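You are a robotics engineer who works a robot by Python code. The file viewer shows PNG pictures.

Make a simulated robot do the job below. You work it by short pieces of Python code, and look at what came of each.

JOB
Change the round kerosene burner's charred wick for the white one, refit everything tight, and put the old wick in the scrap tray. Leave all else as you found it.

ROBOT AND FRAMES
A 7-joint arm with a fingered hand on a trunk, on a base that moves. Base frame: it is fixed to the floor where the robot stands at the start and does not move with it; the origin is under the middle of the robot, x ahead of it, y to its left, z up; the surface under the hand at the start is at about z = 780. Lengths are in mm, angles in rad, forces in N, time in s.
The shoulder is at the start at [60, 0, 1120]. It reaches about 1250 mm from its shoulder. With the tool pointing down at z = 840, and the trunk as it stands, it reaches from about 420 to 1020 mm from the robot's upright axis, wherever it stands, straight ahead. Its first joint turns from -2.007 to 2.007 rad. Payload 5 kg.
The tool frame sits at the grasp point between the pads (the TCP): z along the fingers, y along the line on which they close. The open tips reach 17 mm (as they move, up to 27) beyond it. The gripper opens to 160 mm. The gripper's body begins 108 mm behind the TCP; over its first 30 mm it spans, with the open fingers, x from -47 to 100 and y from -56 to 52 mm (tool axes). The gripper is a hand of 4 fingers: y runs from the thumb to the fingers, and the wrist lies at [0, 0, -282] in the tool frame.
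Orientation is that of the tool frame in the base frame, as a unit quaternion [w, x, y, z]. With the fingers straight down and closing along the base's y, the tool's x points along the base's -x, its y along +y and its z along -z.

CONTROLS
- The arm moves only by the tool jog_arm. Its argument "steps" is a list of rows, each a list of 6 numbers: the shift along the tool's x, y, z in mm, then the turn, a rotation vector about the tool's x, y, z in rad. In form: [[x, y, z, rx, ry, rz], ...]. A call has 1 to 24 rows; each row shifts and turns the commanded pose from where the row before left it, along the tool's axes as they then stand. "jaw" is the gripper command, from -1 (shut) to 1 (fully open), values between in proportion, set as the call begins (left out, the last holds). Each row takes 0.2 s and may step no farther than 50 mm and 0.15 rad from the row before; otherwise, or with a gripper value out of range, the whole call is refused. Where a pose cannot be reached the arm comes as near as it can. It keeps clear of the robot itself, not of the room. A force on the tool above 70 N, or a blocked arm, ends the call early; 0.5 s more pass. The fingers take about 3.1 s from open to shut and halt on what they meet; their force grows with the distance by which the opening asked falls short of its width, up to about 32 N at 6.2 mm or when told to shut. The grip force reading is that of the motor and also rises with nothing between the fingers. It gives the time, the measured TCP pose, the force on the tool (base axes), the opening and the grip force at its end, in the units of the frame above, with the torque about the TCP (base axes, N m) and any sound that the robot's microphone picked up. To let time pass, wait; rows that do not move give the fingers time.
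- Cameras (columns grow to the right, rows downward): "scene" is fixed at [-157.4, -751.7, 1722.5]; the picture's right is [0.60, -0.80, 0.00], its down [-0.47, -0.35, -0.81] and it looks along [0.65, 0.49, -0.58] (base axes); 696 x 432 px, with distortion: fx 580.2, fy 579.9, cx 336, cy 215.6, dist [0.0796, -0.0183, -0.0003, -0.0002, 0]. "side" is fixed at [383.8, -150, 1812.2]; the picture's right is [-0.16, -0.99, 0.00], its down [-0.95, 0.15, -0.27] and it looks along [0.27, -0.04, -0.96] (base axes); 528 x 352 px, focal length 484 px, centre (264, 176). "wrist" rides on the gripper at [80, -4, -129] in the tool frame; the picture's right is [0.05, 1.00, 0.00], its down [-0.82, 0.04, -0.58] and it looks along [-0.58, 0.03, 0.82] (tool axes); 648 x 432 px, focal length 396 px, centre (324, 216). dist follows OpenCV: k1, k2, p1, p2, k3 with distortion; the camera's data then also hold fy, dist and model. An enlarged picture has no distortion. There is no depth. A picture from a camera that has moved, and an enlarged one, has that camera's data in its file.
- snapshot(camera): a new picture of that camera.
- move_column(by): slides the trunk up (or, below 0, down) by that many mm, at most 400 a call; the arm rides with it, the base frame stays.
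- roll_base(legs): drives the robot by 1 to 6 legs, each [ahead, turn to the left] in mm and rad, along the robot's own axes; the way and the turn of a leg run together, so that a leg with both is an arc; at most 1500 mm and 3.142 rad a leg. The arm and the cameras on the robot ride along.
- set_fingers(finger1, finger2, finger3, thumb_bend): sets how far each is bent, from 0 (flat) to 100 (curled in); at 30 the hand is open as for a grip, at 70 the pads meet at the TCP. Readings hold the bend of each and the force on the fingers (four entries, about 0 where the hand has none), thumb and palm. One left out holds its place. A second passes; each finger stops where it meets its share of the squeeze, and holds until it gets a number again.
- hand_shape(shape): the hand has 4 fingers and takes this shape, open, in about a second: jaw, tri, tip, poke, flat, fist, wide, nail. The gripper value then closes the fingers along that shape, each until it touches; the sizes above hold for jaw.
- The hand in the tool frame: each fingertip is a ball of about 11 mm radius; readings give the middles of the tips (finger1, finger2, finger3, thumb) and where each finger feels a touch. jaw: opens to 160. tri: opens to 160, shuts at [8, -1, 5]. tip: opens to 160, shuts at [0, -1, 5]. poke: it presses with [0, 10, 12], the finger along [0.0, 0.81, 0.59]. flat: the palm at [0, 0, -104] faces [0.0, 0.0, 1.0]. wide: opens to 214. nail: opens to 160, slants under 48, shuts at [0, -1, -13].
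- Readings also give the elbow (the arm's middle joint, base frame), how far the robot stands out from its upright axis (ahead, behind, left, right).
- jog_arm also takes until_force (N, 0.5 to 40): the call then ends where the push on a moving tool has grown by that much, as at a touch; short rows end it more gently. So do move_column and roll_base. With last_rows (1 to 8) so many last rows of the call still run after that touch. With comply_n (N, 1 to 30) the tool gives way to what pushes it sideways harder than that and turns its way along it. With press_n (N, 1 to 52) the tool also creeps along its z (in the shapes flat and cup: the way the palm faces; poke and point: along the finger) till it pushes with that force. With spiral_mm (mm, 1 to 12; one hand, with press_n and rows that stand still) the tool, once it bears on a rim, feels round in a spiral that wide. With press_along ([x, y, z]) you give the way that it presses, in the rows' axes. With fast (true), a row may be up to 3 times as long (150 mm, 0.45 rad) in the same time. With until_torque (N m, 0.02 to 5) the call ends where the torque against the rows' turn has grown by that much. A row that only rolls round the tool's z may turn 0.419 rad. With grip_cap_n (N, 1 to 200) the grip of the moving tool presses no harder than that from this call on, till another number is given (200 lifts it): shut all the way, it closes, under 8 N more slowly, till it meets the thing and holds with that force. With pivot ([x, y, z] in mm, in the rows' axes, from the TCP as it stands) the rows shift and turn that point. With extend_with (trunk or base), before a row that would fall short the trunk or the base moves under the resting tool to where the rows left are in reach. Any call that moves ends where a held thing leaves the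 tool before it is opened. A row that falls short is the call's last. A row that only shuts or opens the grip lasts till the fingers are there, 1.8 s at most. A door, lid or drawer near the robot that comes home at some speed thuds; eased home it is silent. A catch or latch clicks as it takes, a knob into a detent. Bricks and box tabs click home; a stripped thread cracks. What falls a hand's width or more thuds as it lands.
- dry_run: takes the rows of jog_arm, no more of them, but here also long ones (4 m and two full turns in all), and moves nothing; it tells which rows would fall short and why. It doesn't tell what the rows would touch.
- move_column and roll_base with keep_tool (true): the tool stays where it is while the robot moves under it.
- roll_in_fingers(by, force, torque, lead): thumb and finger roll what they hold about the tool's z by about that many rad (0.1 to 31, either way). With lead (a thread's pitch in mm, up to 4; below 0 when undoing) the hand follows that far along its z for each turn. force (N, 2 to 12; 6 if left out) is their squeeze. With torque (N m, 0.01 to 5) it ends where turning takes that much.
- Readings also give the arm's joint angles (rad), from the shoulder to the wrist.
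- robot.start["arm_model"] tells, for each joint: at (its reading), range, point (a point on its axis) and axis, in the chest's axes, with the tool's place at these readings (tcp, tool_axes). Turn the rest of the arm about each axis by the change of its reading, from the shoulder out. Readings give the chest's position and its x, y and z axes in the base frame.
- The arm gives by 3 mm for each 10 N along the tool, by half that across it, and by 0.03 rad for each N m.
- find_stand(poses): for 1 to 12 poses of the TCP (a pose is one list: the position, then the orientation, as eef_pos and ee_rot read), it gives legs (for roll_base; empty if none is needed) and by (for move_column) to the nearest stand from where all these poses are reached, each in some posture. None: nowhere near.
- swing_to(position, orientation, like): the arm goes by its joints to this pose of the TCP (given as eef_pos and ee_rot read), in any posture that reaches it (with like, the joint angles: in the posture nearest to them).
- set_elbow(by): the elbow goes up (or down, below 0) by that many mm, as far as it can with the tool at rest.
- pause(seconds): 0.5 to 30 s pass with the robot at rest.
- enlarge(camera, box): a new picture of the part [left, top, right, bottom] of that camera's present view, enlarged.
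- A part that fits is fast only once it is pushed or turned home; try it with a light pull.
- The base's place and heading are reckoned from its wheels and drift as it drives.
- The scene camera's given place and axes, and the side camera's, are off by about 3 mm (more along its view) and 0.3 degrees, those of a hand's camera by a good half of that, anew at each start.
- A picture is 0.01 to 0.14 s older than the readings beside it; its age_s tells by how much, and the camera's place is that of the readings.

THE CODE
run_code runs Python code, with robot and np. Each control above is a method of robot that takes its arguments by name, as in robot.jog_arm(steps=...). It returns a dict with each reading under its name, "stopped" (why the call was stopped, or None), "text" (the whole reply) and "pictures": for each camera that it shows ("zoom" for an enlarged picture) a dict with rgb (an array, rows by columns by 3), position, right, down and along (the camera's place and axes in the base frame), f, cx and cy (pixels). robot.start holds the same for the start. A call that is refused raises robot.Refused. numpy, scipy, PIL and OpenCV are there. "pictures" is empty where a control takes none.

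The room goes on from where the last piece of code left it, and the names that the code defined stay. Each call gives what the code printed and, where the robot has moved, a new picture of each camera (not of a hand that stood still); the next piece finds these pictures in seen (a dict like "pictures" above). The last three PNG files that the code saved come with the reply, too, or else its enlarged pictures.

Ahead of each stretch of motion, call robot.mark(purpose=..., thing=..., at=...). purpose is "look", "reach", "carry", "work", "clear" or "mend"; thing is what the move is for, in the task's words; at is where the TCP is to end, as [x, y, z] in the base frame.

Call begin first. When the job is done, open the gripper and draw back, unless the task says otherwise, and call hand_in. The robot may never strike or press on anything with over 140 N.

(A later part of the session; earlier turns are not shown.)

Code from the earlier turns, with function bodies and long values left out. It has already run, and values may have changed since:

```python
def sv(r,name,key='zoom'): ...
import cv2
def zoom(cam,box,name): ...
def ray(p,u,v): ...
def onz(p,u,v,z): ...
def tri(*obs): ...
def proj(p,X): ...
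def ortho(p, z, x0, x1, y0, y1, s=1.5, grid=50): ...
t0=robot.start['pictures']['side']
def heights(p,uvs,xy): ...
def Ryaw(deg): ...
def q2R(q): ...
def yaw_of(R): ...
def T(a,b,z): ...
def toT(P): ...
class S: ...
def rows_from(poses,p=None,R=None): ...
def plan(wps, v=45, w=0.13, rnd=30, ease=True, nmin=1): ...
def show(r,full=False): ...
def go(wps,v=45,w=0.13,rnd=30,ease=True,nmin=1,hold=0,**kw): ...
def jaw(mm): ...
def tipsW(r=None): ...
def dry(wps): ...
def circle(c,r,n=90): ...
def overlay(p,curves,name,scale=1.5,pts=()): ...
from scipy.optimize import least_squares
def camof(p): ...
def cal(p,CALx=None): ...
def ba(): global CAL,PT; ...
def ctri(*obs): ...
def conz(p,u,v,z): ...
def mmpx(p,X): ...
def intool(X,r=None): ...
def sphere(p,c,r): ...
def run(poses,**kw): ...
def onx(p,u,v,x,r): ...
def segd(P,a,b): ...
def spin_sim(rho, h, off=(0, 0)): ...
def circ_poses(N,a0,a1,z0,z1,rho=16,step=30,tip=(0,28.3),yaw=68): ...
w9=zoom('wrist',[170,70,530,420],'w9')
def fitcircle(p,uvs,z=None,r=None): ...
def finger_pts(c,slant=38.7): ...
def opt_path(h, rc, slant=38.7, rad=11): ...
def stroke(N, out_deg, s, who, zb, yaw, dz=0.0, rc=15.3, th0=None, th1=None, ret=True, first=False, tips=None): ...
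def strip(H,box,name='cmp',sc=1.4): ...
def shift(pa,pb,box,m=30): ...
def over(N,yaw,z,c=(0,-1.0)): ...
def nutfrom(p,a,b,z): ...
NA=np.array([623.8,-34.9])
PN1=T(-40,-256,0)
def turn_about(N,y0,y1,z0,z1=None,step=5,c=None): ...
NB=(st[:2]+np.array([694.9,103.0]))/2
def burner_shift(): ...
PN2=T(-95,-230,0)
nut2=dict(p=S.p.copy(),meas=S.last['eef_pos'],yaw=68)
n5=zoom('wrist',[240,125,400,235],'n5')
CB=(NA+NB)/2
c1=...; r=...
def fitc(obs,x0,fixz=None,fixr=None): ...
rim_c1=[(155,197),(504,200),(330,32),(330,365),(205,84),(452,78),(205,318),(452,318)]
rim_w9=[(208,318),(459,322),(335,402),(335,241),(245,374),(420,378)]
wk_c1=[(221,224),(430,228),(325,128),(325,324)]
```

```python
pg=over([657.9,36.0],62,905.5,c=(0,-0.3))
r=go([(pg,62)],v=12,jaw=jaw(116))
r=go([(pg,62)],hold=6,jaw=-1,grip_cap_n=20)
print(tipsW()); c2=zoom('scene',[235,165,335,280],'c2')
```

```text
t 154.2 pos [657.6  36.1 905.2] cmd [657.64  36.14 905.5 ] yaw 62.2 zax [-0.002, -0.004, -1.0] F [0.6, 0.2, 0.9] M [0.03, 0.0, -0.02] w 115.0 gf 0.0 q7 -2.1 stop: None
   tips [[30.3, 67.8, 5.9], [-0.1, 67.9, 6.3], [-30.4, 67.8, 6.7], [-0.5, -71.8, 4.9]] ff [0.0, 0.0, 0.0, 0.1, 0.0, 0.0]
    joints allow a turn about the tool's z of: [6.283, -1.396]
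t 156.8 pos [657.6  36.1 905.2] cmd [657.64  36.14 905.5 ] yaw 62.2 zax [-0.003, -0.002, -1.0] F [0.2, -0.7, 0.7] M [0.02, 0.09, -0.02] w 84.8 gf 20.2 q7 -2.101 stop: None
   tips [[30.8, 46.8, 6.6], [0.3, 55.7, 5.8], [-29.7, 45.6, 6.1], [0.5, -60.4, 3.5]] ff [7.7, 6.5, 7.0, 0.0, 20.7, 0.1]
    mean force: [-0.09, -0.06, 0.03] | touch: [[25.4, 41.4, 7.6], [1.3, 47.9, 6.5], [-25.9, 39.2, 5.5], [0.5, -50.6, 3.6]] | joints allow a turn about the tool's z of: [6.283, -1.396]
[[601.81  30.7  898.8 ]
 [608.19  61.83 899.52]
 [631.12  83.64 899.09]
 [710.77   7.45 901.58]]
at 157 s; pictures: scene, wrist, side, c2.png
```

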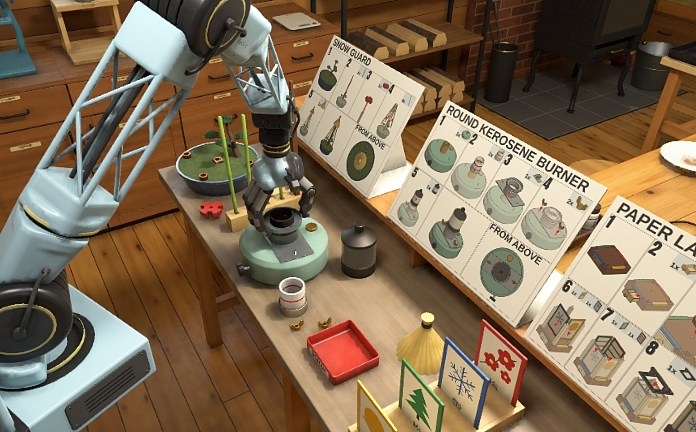

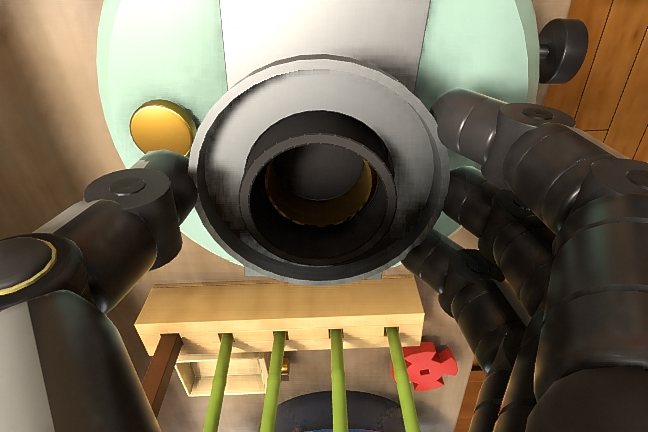

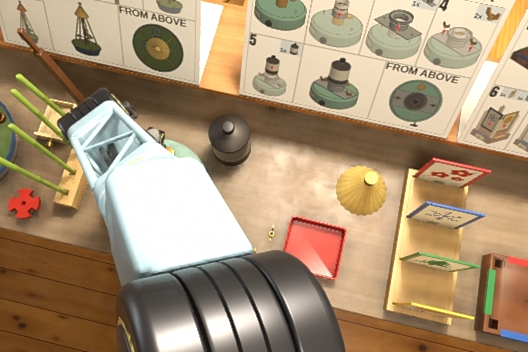

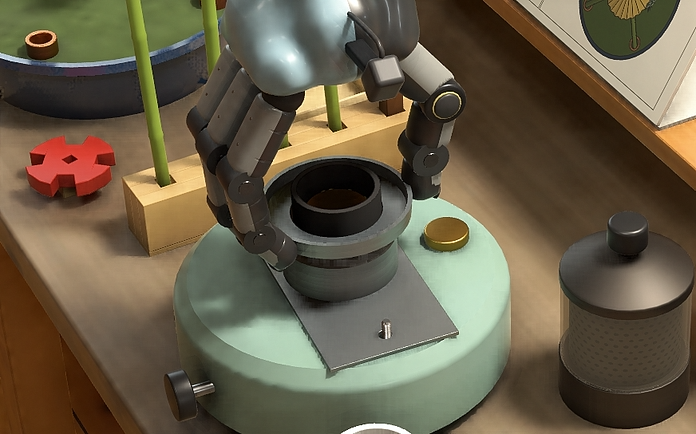

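```python
plate_grasp=dict(p=S.p.copy(),meas=S.last['eef_pos'],r=S.last,pic=robot.snapshot(camera='wrist')['pictures']['wrist'])
PP=T(66,-250,0)
robot.mark(purpose='carry',thing='wick cover plate',at=[PP[0],PP[1],835])
r=go([(pg+[0,0,84],62)],v=5,hold=2,until_force=9)
c3=zoom('scene',[235,165,335,280],'c3')
```

```text
t 161.2 pos [657.6  36.7 991.2] cmd [657.64  36.14 989.5 ] yaw 62.2 zax [-0.002, -0.004, -1.0] F [-0.1, 0.1, -1.0] M [-0.01, 0.0, 0.05] w 84.7 gf 19.6 q7 -2.189 stop: None
   tips [[30.8, 46.8, 6.6], [0.3, 55.7, 5.8], [-29.7, 45.6, 6.1], [0.0, -58.8, 4.7]] ff [7.5, 6.7, 7.4, 0.1, 20.4, 0.1]
    mean force: [0.61, -0.05, -1.72] | touch: [[27.0, 40.5, 8.5], [1.5, 48.2, 5.8], [-25.5, 39.3, 6.6], [1.0, -49.4, 3.8]] | joints allow a turn about the tool's z of: [6.283, -1.396]
at 161 s; pictures: scene, wrist, side, c3.png
```

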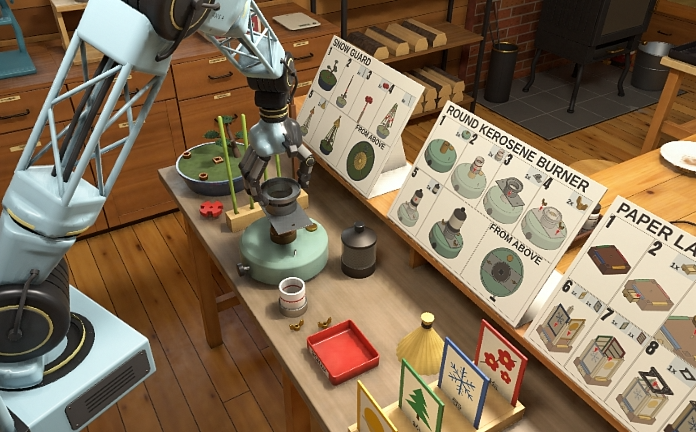

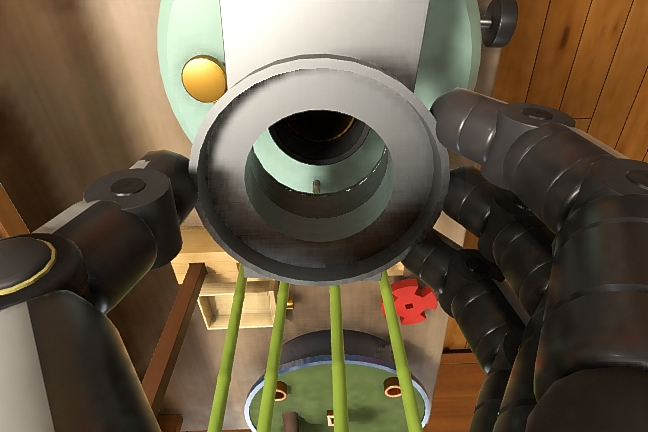

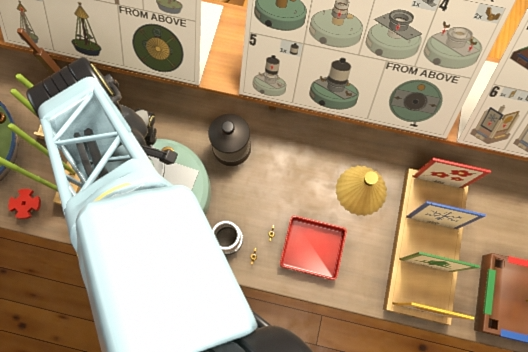

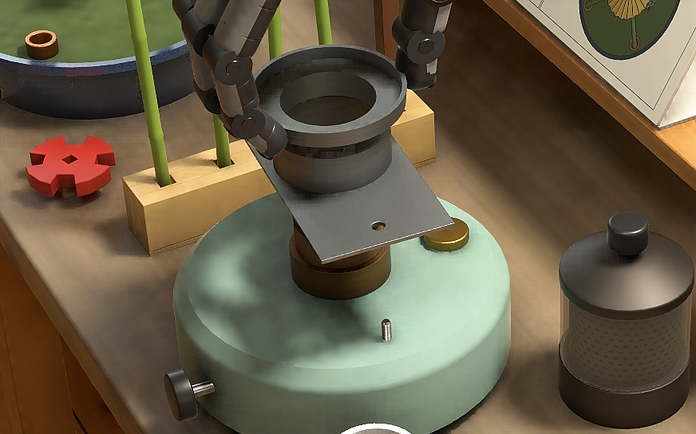

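```python
hat=conz(t0,361,190,783); print('hat',hat,toT(hat),np.linalg.norm(conz(t0,336,190,783)-hat))
chim=np.array([741.7,-133.3]); wickN=np.array([538,-98.]); 
tray=np.array([[563,-239],[519.7,-344.3],[421.5,-304],[467,-199]],np.float32)
def rectd(P,c,ang):
    e=np.array([np.cos(np.radians(ang)),np.sin(np.radians(ang))]); n=np.array([-e[1],e[0]]); d=np.array(P)-c
    return np.hypot(max(abs(d@e)-94,0),max(abs(d@n)-43,0))
best=[]
for yw in range(56,100,4):
  for a in range(40,130,4):
    for b in range(-290,-210,4):
        c=T(a,b,0)[:2]
        d=[rectd(chim,c,yw)-44,rectd(hat[:2],c,yw)-57,rectd(wickN,c,yw)-33,rectd(CB,c,yw)-110,rectd(PN1[:2],c,yw)-17,min(rectd(tray[0]+(tray[1]-tray[0])*t,c,yw) for t in np.linspace(0,1,8))-2]
        f1=c+(Ryaw(yw)@[30,66,0])[:2]; d.append(np.hypot(max(-cv2.pointPolygonTest(tray,(float(f1[0]),float(f1[1])),True),0),18)-11+8)
        best.append((min(d),yw,a,b,np.round(d)))
best.sort(key=lambda x:-x[0]); 
for x in best[:5]: print(x)
print([x for x in best if x[1]==68][0]); print([x for x in best if x[1]==76][0])
```

```text
hat [ 598.74 -399.6   783.  ] [  96.82 -427.86] 54.79076367502409
(np.float64(23.378326529982957), 96, 68, -246, array([23., 25., 26., 47., 40., 33., 24.]))
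(np.float64(21.506607272940613), 96, 68, -242, array([22., 29., 26., 43., 42., 35., 24.]))
(np.float64(21.134142200660186), 96, 64, -250, array([29., 22., 23., 49., 35., 28., 21.]))
(np.float64(21.113130024464244), 96, 64, -246, array([27., 26., 22., 45., 37., 30., 21.]))
(np.float64(21.09210334652614), 96, 64, -242, array([25., 30., 22., 42., 38., 32., 21.]))
(np.float64(8.132075726616591), 68, 60, -266, array([ 8., 11., 56., 61., 40., 11., 15.]))
(np.float64(12.559330870117918), 76, 60, -266, array([13., 14., 44., 66., 38., 14., 15.]))
at 161 s; pictures: none, as the robot has not moved
```

```python
b=[x for x in best if x[1]==92][0]; print(b); PP=T(b[2],b[3],0)
dry([(PP+[0,0,985],92),(PP+[0,0,834],92)])
robot.mark(purpose='carry',thing='wick cover plate',at=[PP[0],PP[1],835])
r=go([(PP+[0,0,988],92),(PP+[0,0,846],92)],v=35,w=0.1,rnd=30,hold=1)
c4=zoom('scene',[290,215,440,385],'c4')
```

```text
(np.float64(19.63609288429089), 92, 68, -254, array([21., 20., 31., 57., 40., 29., 21.]))
every row is in reach
fingertips at the last pose, as now bent (base frame): [[591.0, -259.0, 830.0], [581.0, -229.0, 830.0], [591.0, -199.0, 830.0], [696.0, -225.0, 832.0]]
t 164.4 pos [ 638.9 -227.3  846.5] cmd [ 636.85 -227.53  846.  ] yaw 91.8 zax [-0.001, -0.004, -1.0] F [0.0, 0.7, -2.3] M [-0.04, 0.02, 0.01] w 84.2 gf 20.4 q7 -2.779 stop: None
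   tips [[30.8, 46.8, 6.6], [0.3, 55.7, 5.8], [-29.7, 45.6, 6.1], [0.0, -58.8, 4.7]] ff [7.8, 6.6, 7.4, 0.0, 20.2, 0.0]
    touch: [[26.5, 41.0, 8.6], [0.7, 47.5, 5.5], [-25.5, 38.6, 6.3], [1.2, -49.2, 4.1]] | joints allow a turn about the tool's z of: [6.283, -0.349]
at 164 s; pictures: scene, wrist, side, c4.png
```

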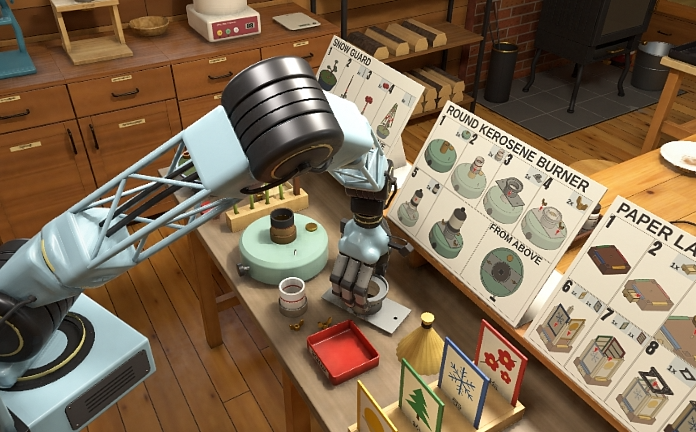

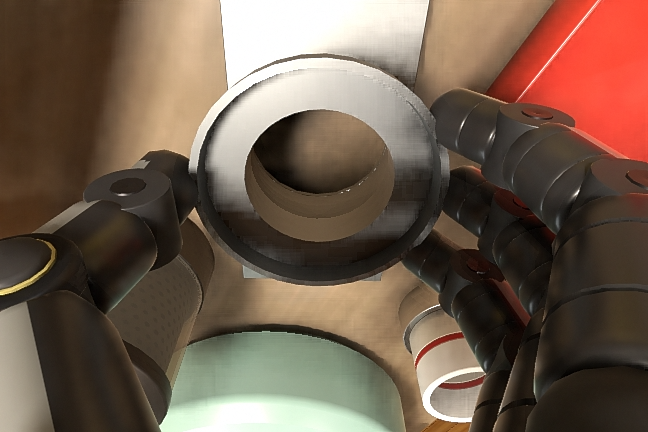

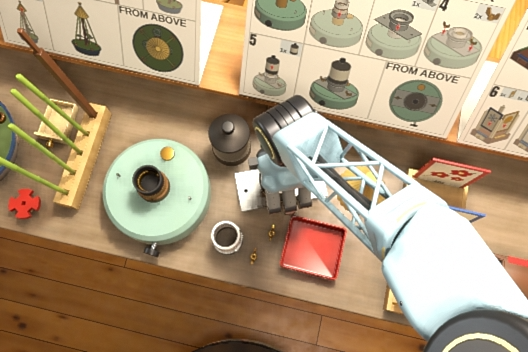

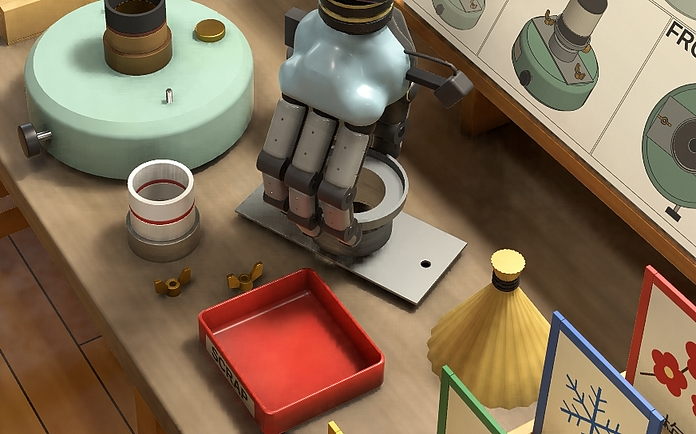

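```python
r=go([(PP+[0,0,828],92)],v=2.5,ease=False,until_force=3)
o1=zoom('scene',[255,200,315,255],'o1'); o2=zoom('side',[110,150,200,215],'o2')
```

```text
t 166.3 pos [ 637.  -225.7  836.3] cmd [ 636.85 -227.53  836.3 ] yaw 91.8 zax [-0.001, -0.007, -1.0] F [0.3, 0.4, -0.9] M [-0.05, 0.04, 0.0] w 84.2 gf 20.5 q7 -2.768 stop: stopped in row 7: the force on the tool changed by as much as was asked; the commanded pose now lies on the row's line, as far along as the tool got
   tips [[30.1, 46.0, 6.3], [0.3, 55.7, 5.8], [-29.7, 45.6, 6.1], [0.5, -60.3, 3.8]] ff [8.1, 6.5, 7.5, 0.0, 20.3, 0.1]
    touch: [[26.2, 39.3, 8.9], [0.6, 48.1, 5.6], [-26.0, 37.8, 6.2], [0.2, -49.6, 4.3]] | joints allow a turn about the tool's z of: [6.283, -0.349] | stopped in row 7: the force on the tool changed by as much as was asked; the commanded pose now lies on the row's line, as far along as the tool got
at 166 s; pictures: scene, wrist, side, o1.png, o2.png
```

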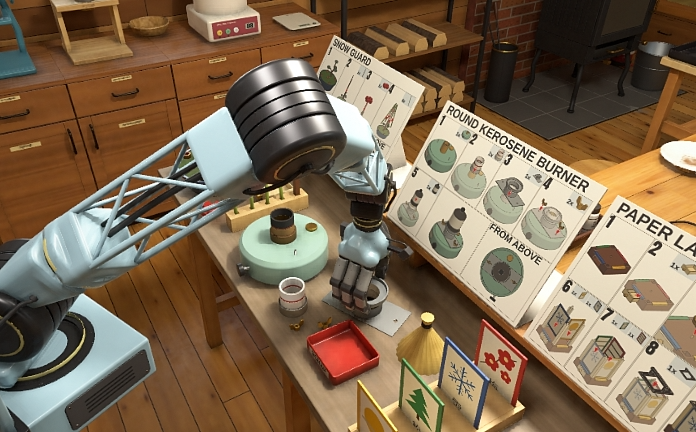

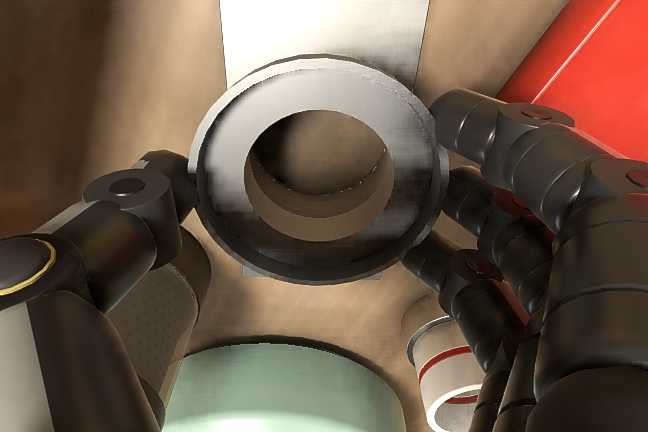

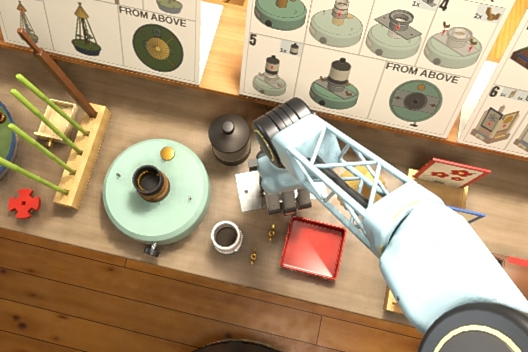

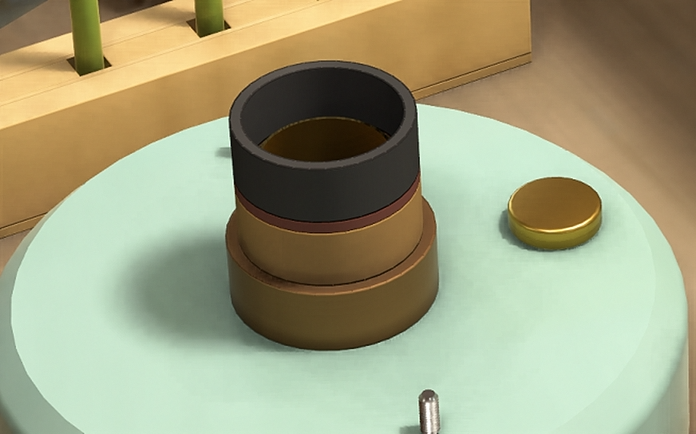

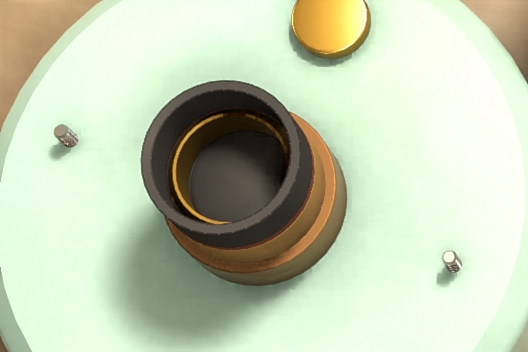

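```python
r=go([(S.p+[0,0,-0.6],92)])
plate_park=dict(p=S.p.copy(),meas=r['eef_pos'],r=r)
robot.mark(purpose='clear',thing='wick cover plate',at=[PP[0],PP[1],900])
r=go([(S.p,92)],jaw=jaw(114))
plate_park['pic']=robot.snapshot(camera='wrist')['pictures']['wrist']; plate_park['r2']=r
CW=np.array([658.8,34.8])
if r['grip_width']>106:
    robot.mark(purpose='reach',thing='charred wick',at=[CW[0],CW[1],900])
    r=go([(PP+[0,0,955],92),(np.r_[CW,965],62),(np.r_[CW,935],62)],v=40,rnd=30)
    o3=zoom('wrist',[220,60,430,230],'o3')
```

```text
t 166.8 pos [ 637.  -225.9  836.2] cmd [ 636.85 -227.53  835.7 ] yaw 91.8 zax [-0.001, -0.007, -1.0] F [-0.3, 0.8, -0.9] M [-0.08, 0.07, 0.0] w 84.2 gf 20.1 q7 -2.768 stop: None
   tips [[30.1, 46.0, 6.3], [0.3, 55.7, 5.8], [-29.7, 45.6, 6.1], [0.5, -60.3, 3.8]] ff [8.3, 6.5, 7.6, 0.0, 20.4, 0.0]
    touch: [[25.7, 39.5, 7.9], [0.3, 48.3, 5.8], [-26.2, 38.0, 6.6], [0.8, -49.2, 4.2]] | joints allow a turn about the tool's z of: [6.283, -0.349]
t 168.5 pos [ 637.1 -225.9  836.3] cmd [ 636.85 -227.53  835.7 ] yaw 91.6 zax [0.0, -0.006, -1.0] F [0.9, -0.5, 0.5] M [-0.01, -0.01, 0.01] w 115.1 gf 0.0 q7 -2.77 stop: None
   tips [[29.5, 66.6, 6.0], [0.6, 67.5, 6.1], [-29.9, 68.0, 7.0], [0.4, -69.8, 4.2]] ff [0.0, 0.0, 0.0, 0.1, 0.0, 0.0]
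    mean force: [-0.11, 0.01, -0.1] | joints allow a turn about the tool's z of: [6.283, -0.349]
t 171.4 pos [659.3  35.5 936. ] cmd [658.8  34.8 935. ] yaw 62.1 zax [0.002, 0.001, -1.0] F [-2.0, 0.2, 0.2] M [0.0, 0.01, -0.02] w 114.5 gf 0.0 q7 -1.991 stop: None
   tips [[29.5, 66.6, 6.0], [0.1, 68.2, 6.4], [-29.9, 68.0, 7.0], [0.4, -69.8, 4.2]] ff [0.0, 0.0, 0.1, 0.1, 0.1, 0.0]
    joints allow a turn about the tool's z of: [6.283, -1.396]
at 171 s; pictures: scene, wrist, side, o3.png
```

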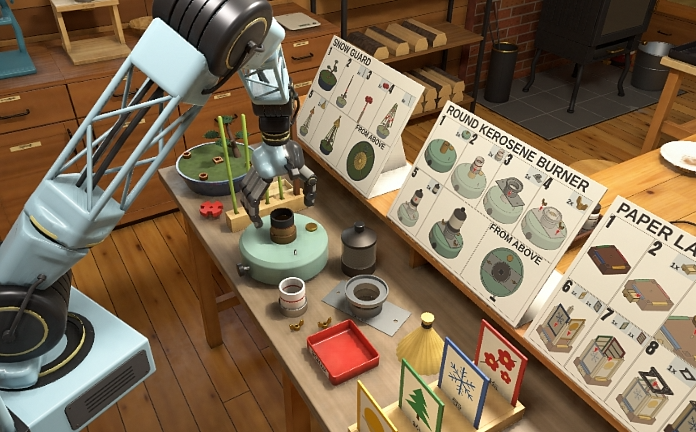

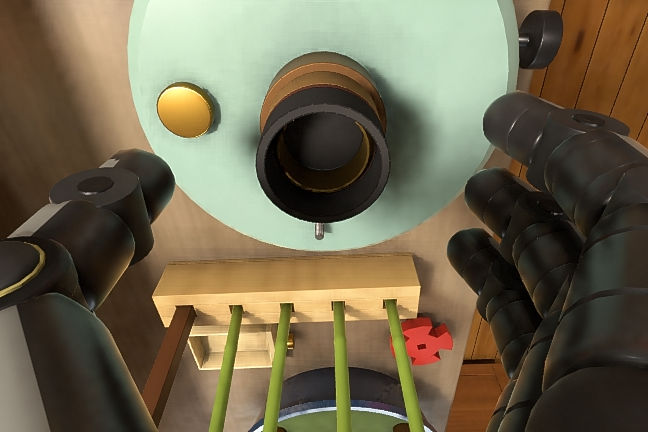

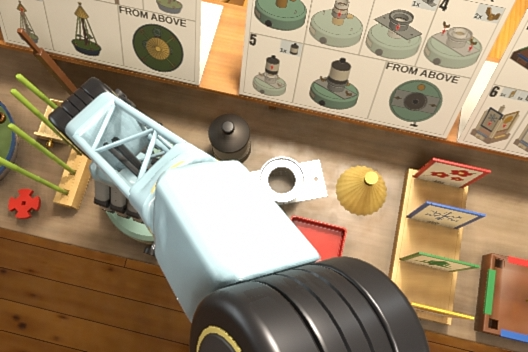

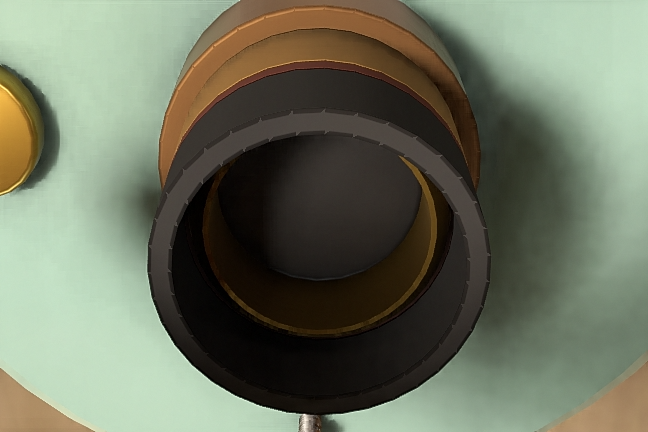

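```python
wk_o3=[(148.5,265),(490,275),(322,110.5),(318,413.5)]
fitc([(o3,wk_o3),(c1,wk_c1)],[659,34,916,28.5])
x=fitc([(o3,wk_o3)],[659,34,916,28.5],fixz=916.5); print(intool([x[0],x[1],916.5]))
pg=over(x[:2],62,900,c=(0,-0.5))-np.r_[np.array(S.last['eef_pos'][:2])-S.p[:2],0]*0.5
r=go([(pg,62)],v=8,jaw=jaw(76))
r=go([(pg,62)],hold=7,jaw=-1,grip_cap_n=20)
o4=zoom('wrist',[190,90,460,290],'o4')
```

```text
[659.37  36.59 912.85  28.96] res [ 0.   0.2  0.  -0.  -0.1 -0.2  0.   0.1]
[658.43  34.81 916.    28.3 ] res [ 0.1  0.1 -0.1 -0.1]
[ 1.05  0.46 19.5 ]
t 173.3 pos [656.5  34.5 899.6] cmd [657.74  34.69 900.  ] yaw 62.1 zax [0.003, 0.002, -1.0] F [0.0, -0.7, -1.1] M [0.0, -0.04, 0.0] w 73.4 gf 0.1 q7 -1.955 stop: None
   tips [[30.2, 48.1, 6.0], [0.2, 47.2, 6.1], [-30.4, 46.9, 6.1], [0.2, -49.1, 3.8]] ff [0.1, 0.1, 0.0, 0.1, 0.0, 0.0]
    joints allow a turn about the tool's z of: [6.283, -1.396]
t 176.1 pos [656.6  34.7 899.5] cmd [657.74  34.69 900.  ] yaw 62.1 zax [0.004, 0.0, -1.0] F [0.2, 0.7, 0.3] M [0.0, 0.03, 0.01] w 42.2 gf 20.3 q7 -1.953 stop: None
   tips [[30.1, 21.1, 5.9], [0.1, 36.7, 5.8], [-30.2, 20.2, 5.7], [0.2, -38.0, 3.9]] ff [5.3, 6.1, 4.8, 0.0, 18.0, 0.1]
    mean force: [0.01, -0.07, 0.1] | touch: [[23.8, 16.3, 5.8], [0.2, 28.9, 5.7], [-22.7, 14.6, 5.8], [0.2, -28.6, 4.3]] | joints allow a turn about the tool's z of: [6.283, -1.396]
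at 176 s; pictures: scene, wrist, side, o4.png
```

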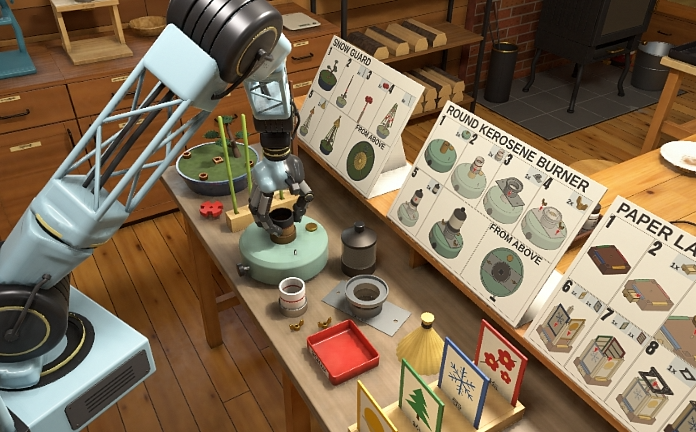

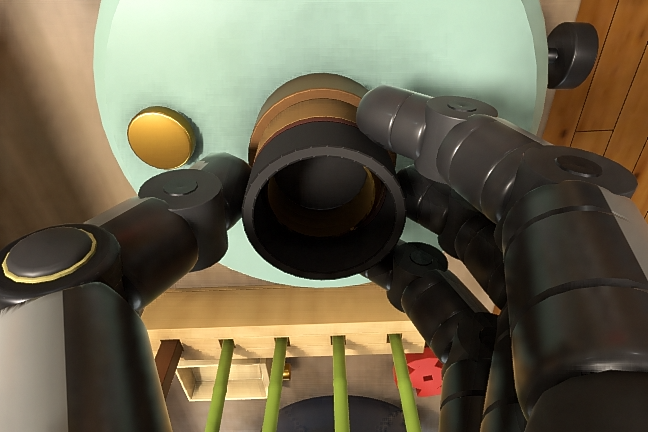

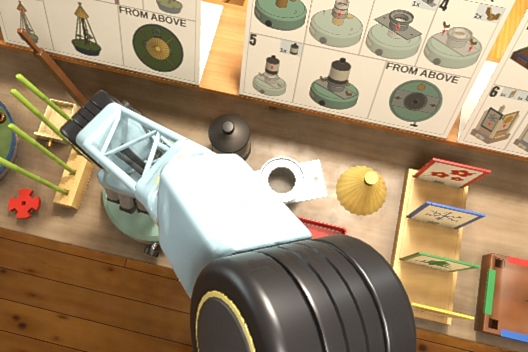

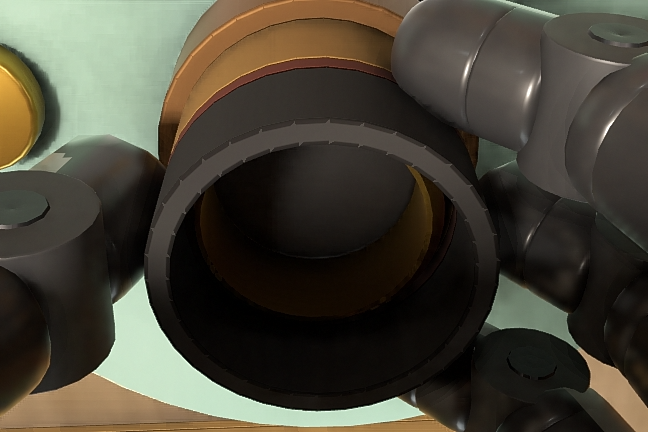

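```python
wick_grasp=dict(p=S.p.copy(),meas=S.last['eef_pos'],r=S.last,pic=o4)
TR=np.array([492.8,-271.6])
robot.mark(purpose='carry',thing='charred wick',at=[TR[0],TR[1],836])
r=go([(pg+[0,0,66],62)],v=4,hold=2,until_force=7)
o5=zoom('scene',[235,175,335,290],'o5')
```

```text
t 180.5 pos [657.8  34.2 966.8] cmd [657.74  34.69 966.  ] yaw 62.1 zax [0.004, 0.0, -1.0] F [0.3, -0.2, -0.4] M [-0.03, 0.0, 0.01] w 41.7 gf 19.8 q7 -2.03 stop: None
   tips [[30.1, 21.1, 5.9], [0.1, 36.7, 5.8], [-30.2, 20.2, 5.7], [0.2, -38.0, 3.9]] ff [5.9, 6.3, 5.5, 0.0, 18.4, 0.0]
    mean force: [-0.08, -0.13, -0.87] | touch: [[23.2, 16.3, 6.7], [1.2, 29.8, 5.1], [-24.2, 14.2, 6.3], [-0.4, -28.3, 4.9]] | joints allow a turn about the tool's z of: [6.283, -1.396]
at 181 s; pictures: scene, wrist, side, o5.png
```

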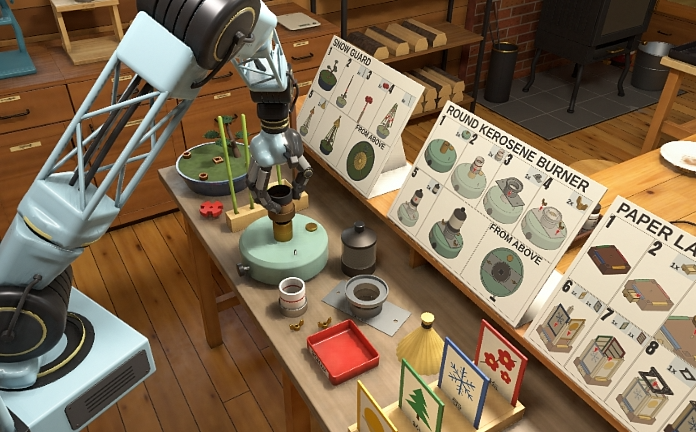

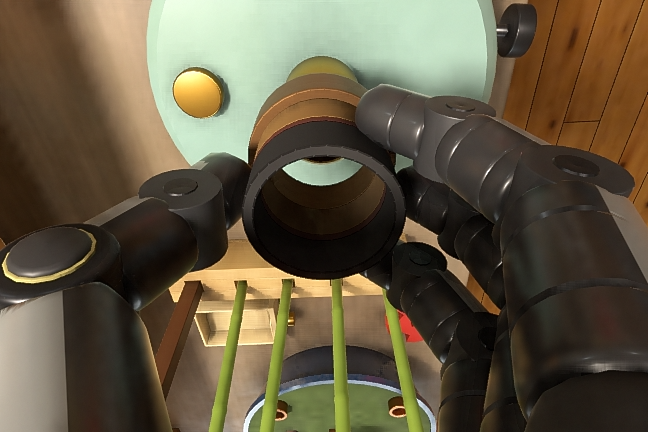

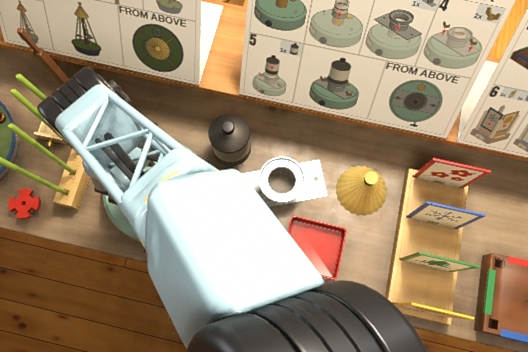

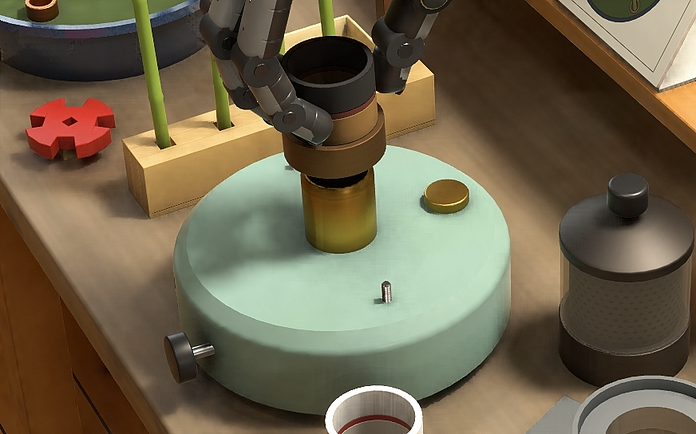

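```python
r=go([(T(-25,-100,966),64),(np.r_[TR,935],68),(np.r_[TR,872],68)],v=40,rnd=35)
o6=zoom('scene',[295,290,395,395],'o6')
```

```text
t 183.6 pos [ 492.6 -271.6  872.7] cmd [ 492.8 -271.6  872. ] yaw 68.0 zax [-0.002, -0.001, -1.0] F [1.0, 0.8, -0.3] M [-0.01, 0.01, -0.01] w 41.7 gf 20.1 q7 -2.543 stop: None
   tips [[30.5, 19.8, 6.4], [0.1, 36.7, 5.8], [-30.4, 18.8, 5.5], [0.2, -38.0, 3.9]] ff [6.3, 6.1, 5.5, 0.1, 18.0, 0.0]
    touch: [[22.9, 15.8, 6.5], [0.0, 29.3, 6.3], [-24.5, 14.6, 5.4], [-0.2, -28.5, 4.4]] | joints allow a turn about the tool's z of: [6.283, -0.698]
at 184 s; pictures: scene, wrist, side, o6.png
```

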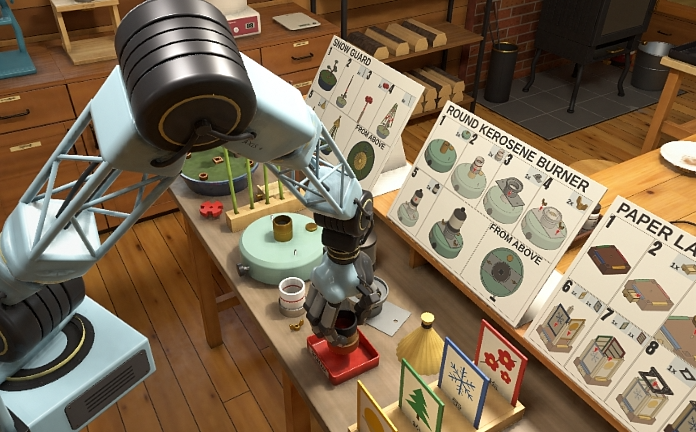

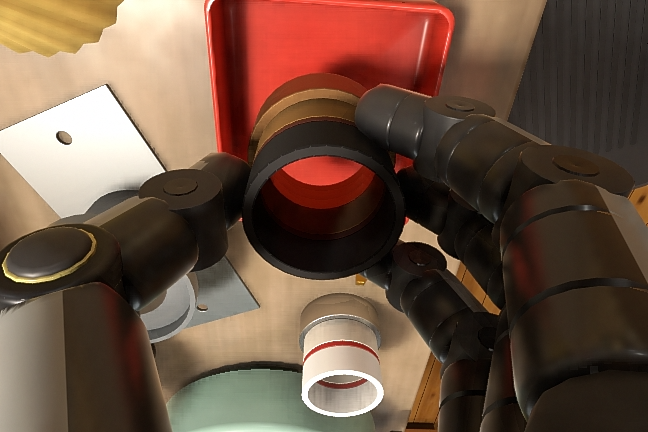

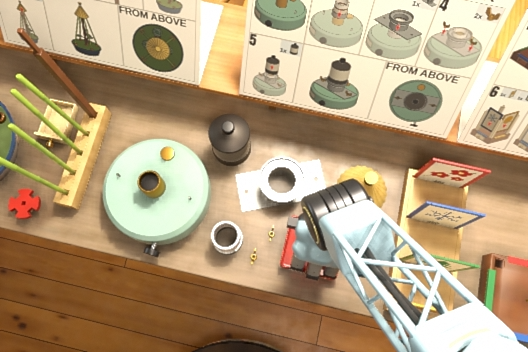

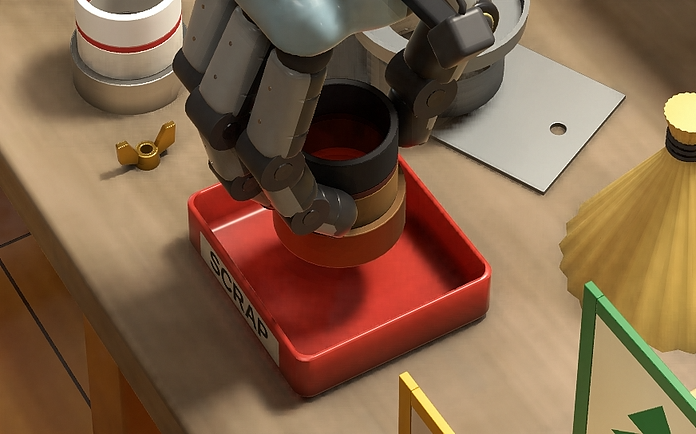

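```python
W=seen['wrist']
L=intool(conz(W,205.5,15,811.5)); Rr=intool(conz(W,454,20,811.5)); print(L,Rr)
dy=(L[1]+Rr[1])/2+1.5; pt=S.p+np.r_[dy*Ryaw(68)[:2,1],0]
u1=zoom('scene',[255,200,315,255],'u1'); u2=zoom('side',[110,150,200,215],'u2'); wk2=zoom('wrist',[270,280,420,430],'wk2'); rwk2=S.last
r=go([(np.r_[pt[:2],840],68)],v=12)
r=go([(np.r_[pt[:2],826],68)],v=2.5,ease=False,until_force=2.5)
```

```text
[ 50.11 -53.74  61.22] [53.25 54.47 61.35]
t 184.8 pos [ 490.3 -270.7  839.8] cmd [ 491.07 -270.9   840.  ] yaw 68.0 zax [-0.002, -0.004, -1.0] F [0.2, -0.4, -1.3] M [0.03, -0.01, 0.01] w 41.8 gf 19.6 q7 -2.487 stop: None
   tips [[30.5, 19.8, 6.4], [0.1, 35.6, 6.1], [-30.4, 18.8, 5.5], [0.2, -38.0, 3.9]] ff [6.3, 6.7, 5.2, 0.0, 17.8, 0.0]
    touch: [[23.3, 16.5, 5.4], [1.1, 27.4, 7.2], [-23.0, 13.5, 6.2], [0.0, -29.4, 3.9]] | joints allow a turn about the tool's z of: [6.283, -0.698]
t 186.4 pos [ 491.6 -271.   832. ] cmd [ 491.07 -270.9   832.  ] yaw 68.0 zax [-0.002, -0.004, -1.0] F [0.1, 0.0, 1.0] M [-0.01, 0.02, 0.0] w 41.8 gf 20.0 q7 -2.473 stop: stopped in row 5: the force on the tool changed by as much as was asked; the commanded pose now lies on the row's line, as far along as the tool got
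   tips [[30.5, 19.8, 6.4], [0.1, 35.6, 6.1], [-30.4, 18.8, 5.5], [0.2, -38.0, 3.9]] ff [6.6, 7.0, 5.3, 0.0, 18.2, 0.1]
    touch: [[22.8, 14.5, 6.0], [0.8, 27.8, 5.7], [-24.7, 14.2, 6.1], [-0.3, -29.7, 4.0]] | joints allow a turn about the tool's z of: [6.283, -0.698] | stopped in row 5: the force on the tool changed by as much as was asked; the commanded pose now lies on the row's line, as far along as the tool got
at 186 s; pictures: scene, wrist, side, u1.png, u2.png, wk2.png
```

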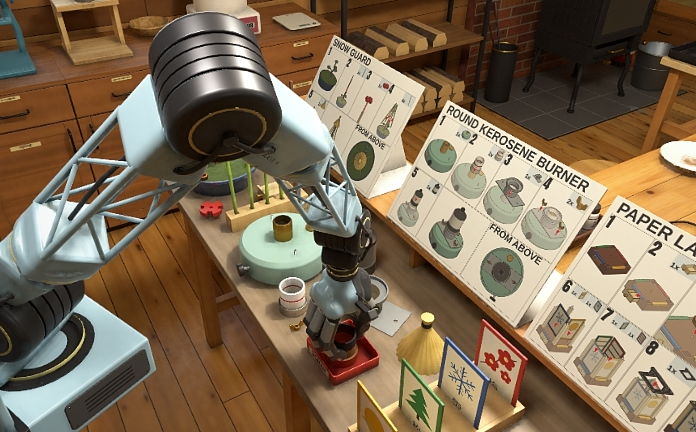

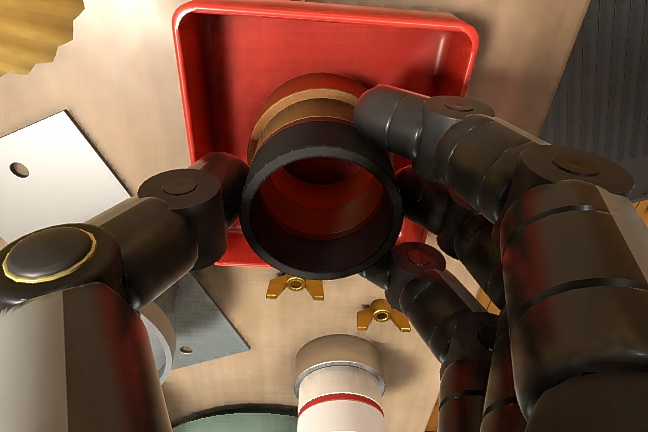

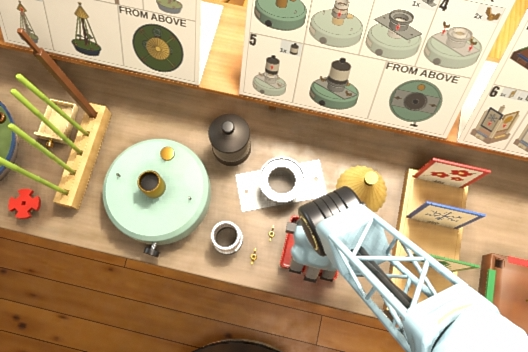

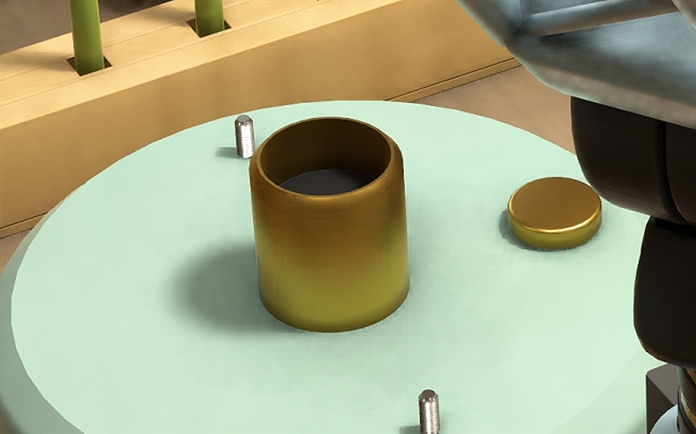

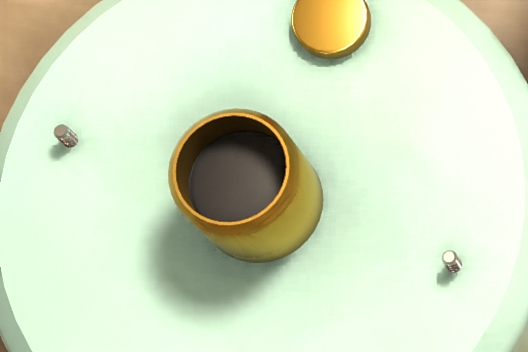

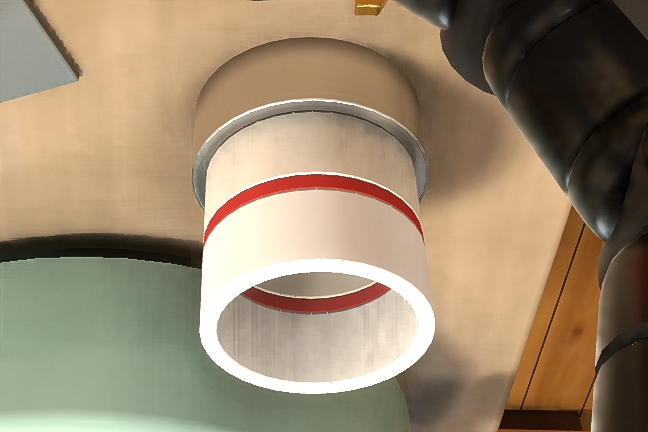

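```python
x=fitc([(wk2,[(199.5,330),(436,324),(318,258),(318,394)])],[538,-98,846.5,28.4],fixr=28.4); WN=x[:2].copy()
robot.mark(purpose='clear',thing='charred wick',at=[pt[0],pt[1],890])
r=go([(S.p,68)],jaw=jaw(66))
if r['grip_width']>60:
    p0=S.p.copy()
    robot.mark(purpose='reach',thing='white wick',at=[WN[0],WN[1],830])
    r=go([(p0+[0,0,62],68),(np.r_[WN,892],62),(np.r_[WN,872],62)],v=30,rnd=18,jaw=jaw(72))
    o7=zoom('wrist',[220,55,430,225],'o7')
```

```text
[ 538.35 -102.02  851.42   28.4 ] res [-0.4 -0.4  0.4  0.4]
t 188.1 pos [ 491.5 -271.1  831.8] cmd [ 491.07 -270.9   832.  ] yaw 68.0 zax [-0.002, -0.004, -1.0] F [0.2, -0.1, -0.1] M [-0.01, -0.04, 0.0] w 68.1 gf 0.0 q7 -2.471 stop: None
   tips [[30.4, 42.6, 6.3], [-0.1, 45.4, 6.0], [-30.2, 42.7, 5.9], [0.1, -47.4, 3.8]] ff [0.0, 0.0, 0.1, 0.0, 0.1, 0.0]
    mean force: [0.14, -0.23, 0.62] | joints allow a turn about the tool's z of: [6.283, -0.698]
t 190.8 pos [ 538.4 -102.1  872.1] cmd [ 538.35 -102.02  872.  ] yaw 62.3 zax [-0.001, -0.003, -1.0] F [0.1, 0.7, -0.6] M [0.04, 0.02, 0.0] w 71.0 gf 0.0 q7 -2.101 stop: None
   tips [[30.0, 46.4, 6.0], [1.0, 46.3, 5.9], [-30.1, 46.4, 5.7], [-0.1, -48.1, 4.3]] ff [0.0, 0.1, 0.0, 0.0, 0.0, 0.0]
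    joints allow a turn about the tool's z of: [6.283, -1.222]
at 191 s; pictures: scene, wrist, side, o7.png
```

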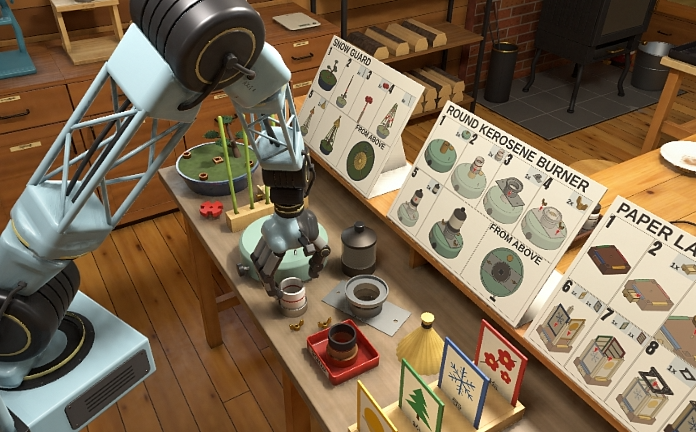

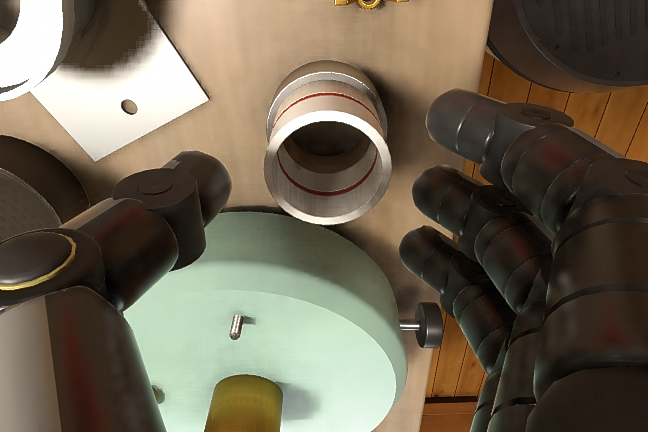

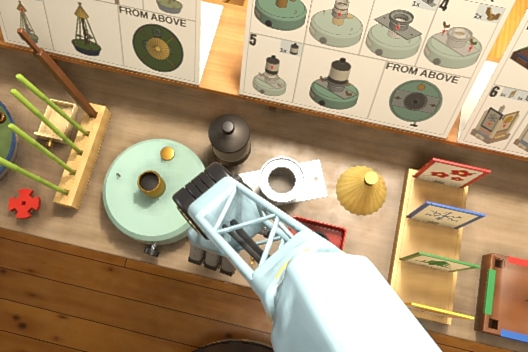

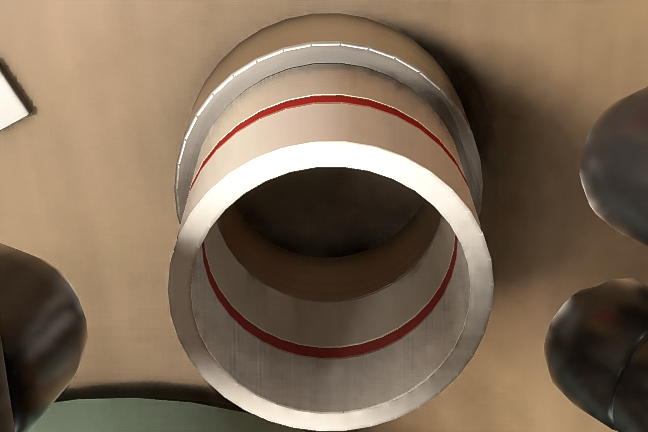

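```python
x=fitc([(o7,[(168,288),(494,290),(328,141),(205,385),(455,385)])],[538,-98,846.5,28.4],fixz=846.5); print(intool([x[0],x[1],846.5]))
WN=x[:2].copy(); pg=over(WN,62,829.5,c=(0,0))
r=go([(pg+[0,0,25],62),(pg,62)],v=10,rnd=5)
r=go([(pg,62)],hold=7,jaw=-1,grip_cap_n=20)
o8=zoom('wrist',[190,90,460,290],'o8')
```

```text
[539.57 -96.8  846.5   28.62] res [-0.3 -0.3  0.3  0.2  0.2]
[-5.31  1.45 25.58]
t 192.4 pos [539.2 -97.2 830.2] cmd [539.57 -96.8  829.5 ] yaw 62.4 zax [-0.001, -0.003, -1.0] F [-0.3, -0.3, -0.1] M [0.02, 0.05, 0.01] w 71.0 gf 0.1 q7 -2.007 stop: None
   tips [[30.0, 46.4, 6.0], [1.0, 46.3, 5.9], [-30.1, 46.4, 5.7], [-0.1, -48.1, 4.3]] ff [0.0, 0.1, 0.1, 0.1, 0.0, 0.0]
    joints allow a turn about the tool's z of: [6.283, -1.222]
t 195.1 pos [539.1 -97.  830.5] cmd [539.57 -96.8  829.5 ] yaw 62.4 zax [-0.001, -0.003, -1.0] F [0.6, 0.4, 0.1] M [0.02, -0.02, -0.02] w 42.1 gf 20.0 q7 -2.007 stop: None
   tips [[29.8, 18.6, 6.2], [0.3, 36.8, 6.1], [-30.3, 22.7, 6.4], [-0.3, -37.5, 2.9]] ff [5.5, 6.3, 4.6, 0.0, 18.3, 0.0]
    mean force: [-0.09, -0.05, 0.35] | touch: [[23.6, 14.3, 5.2], [-1.8, 28.7, 6.4], [-22.9, 17.6, 5.3], [1.1, -27.9, 5.1]] | joints allow a turn about the tool's z of: [6.283, -1.222]
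at 195 s; pictures: scene, wrist, side, o8.png
```

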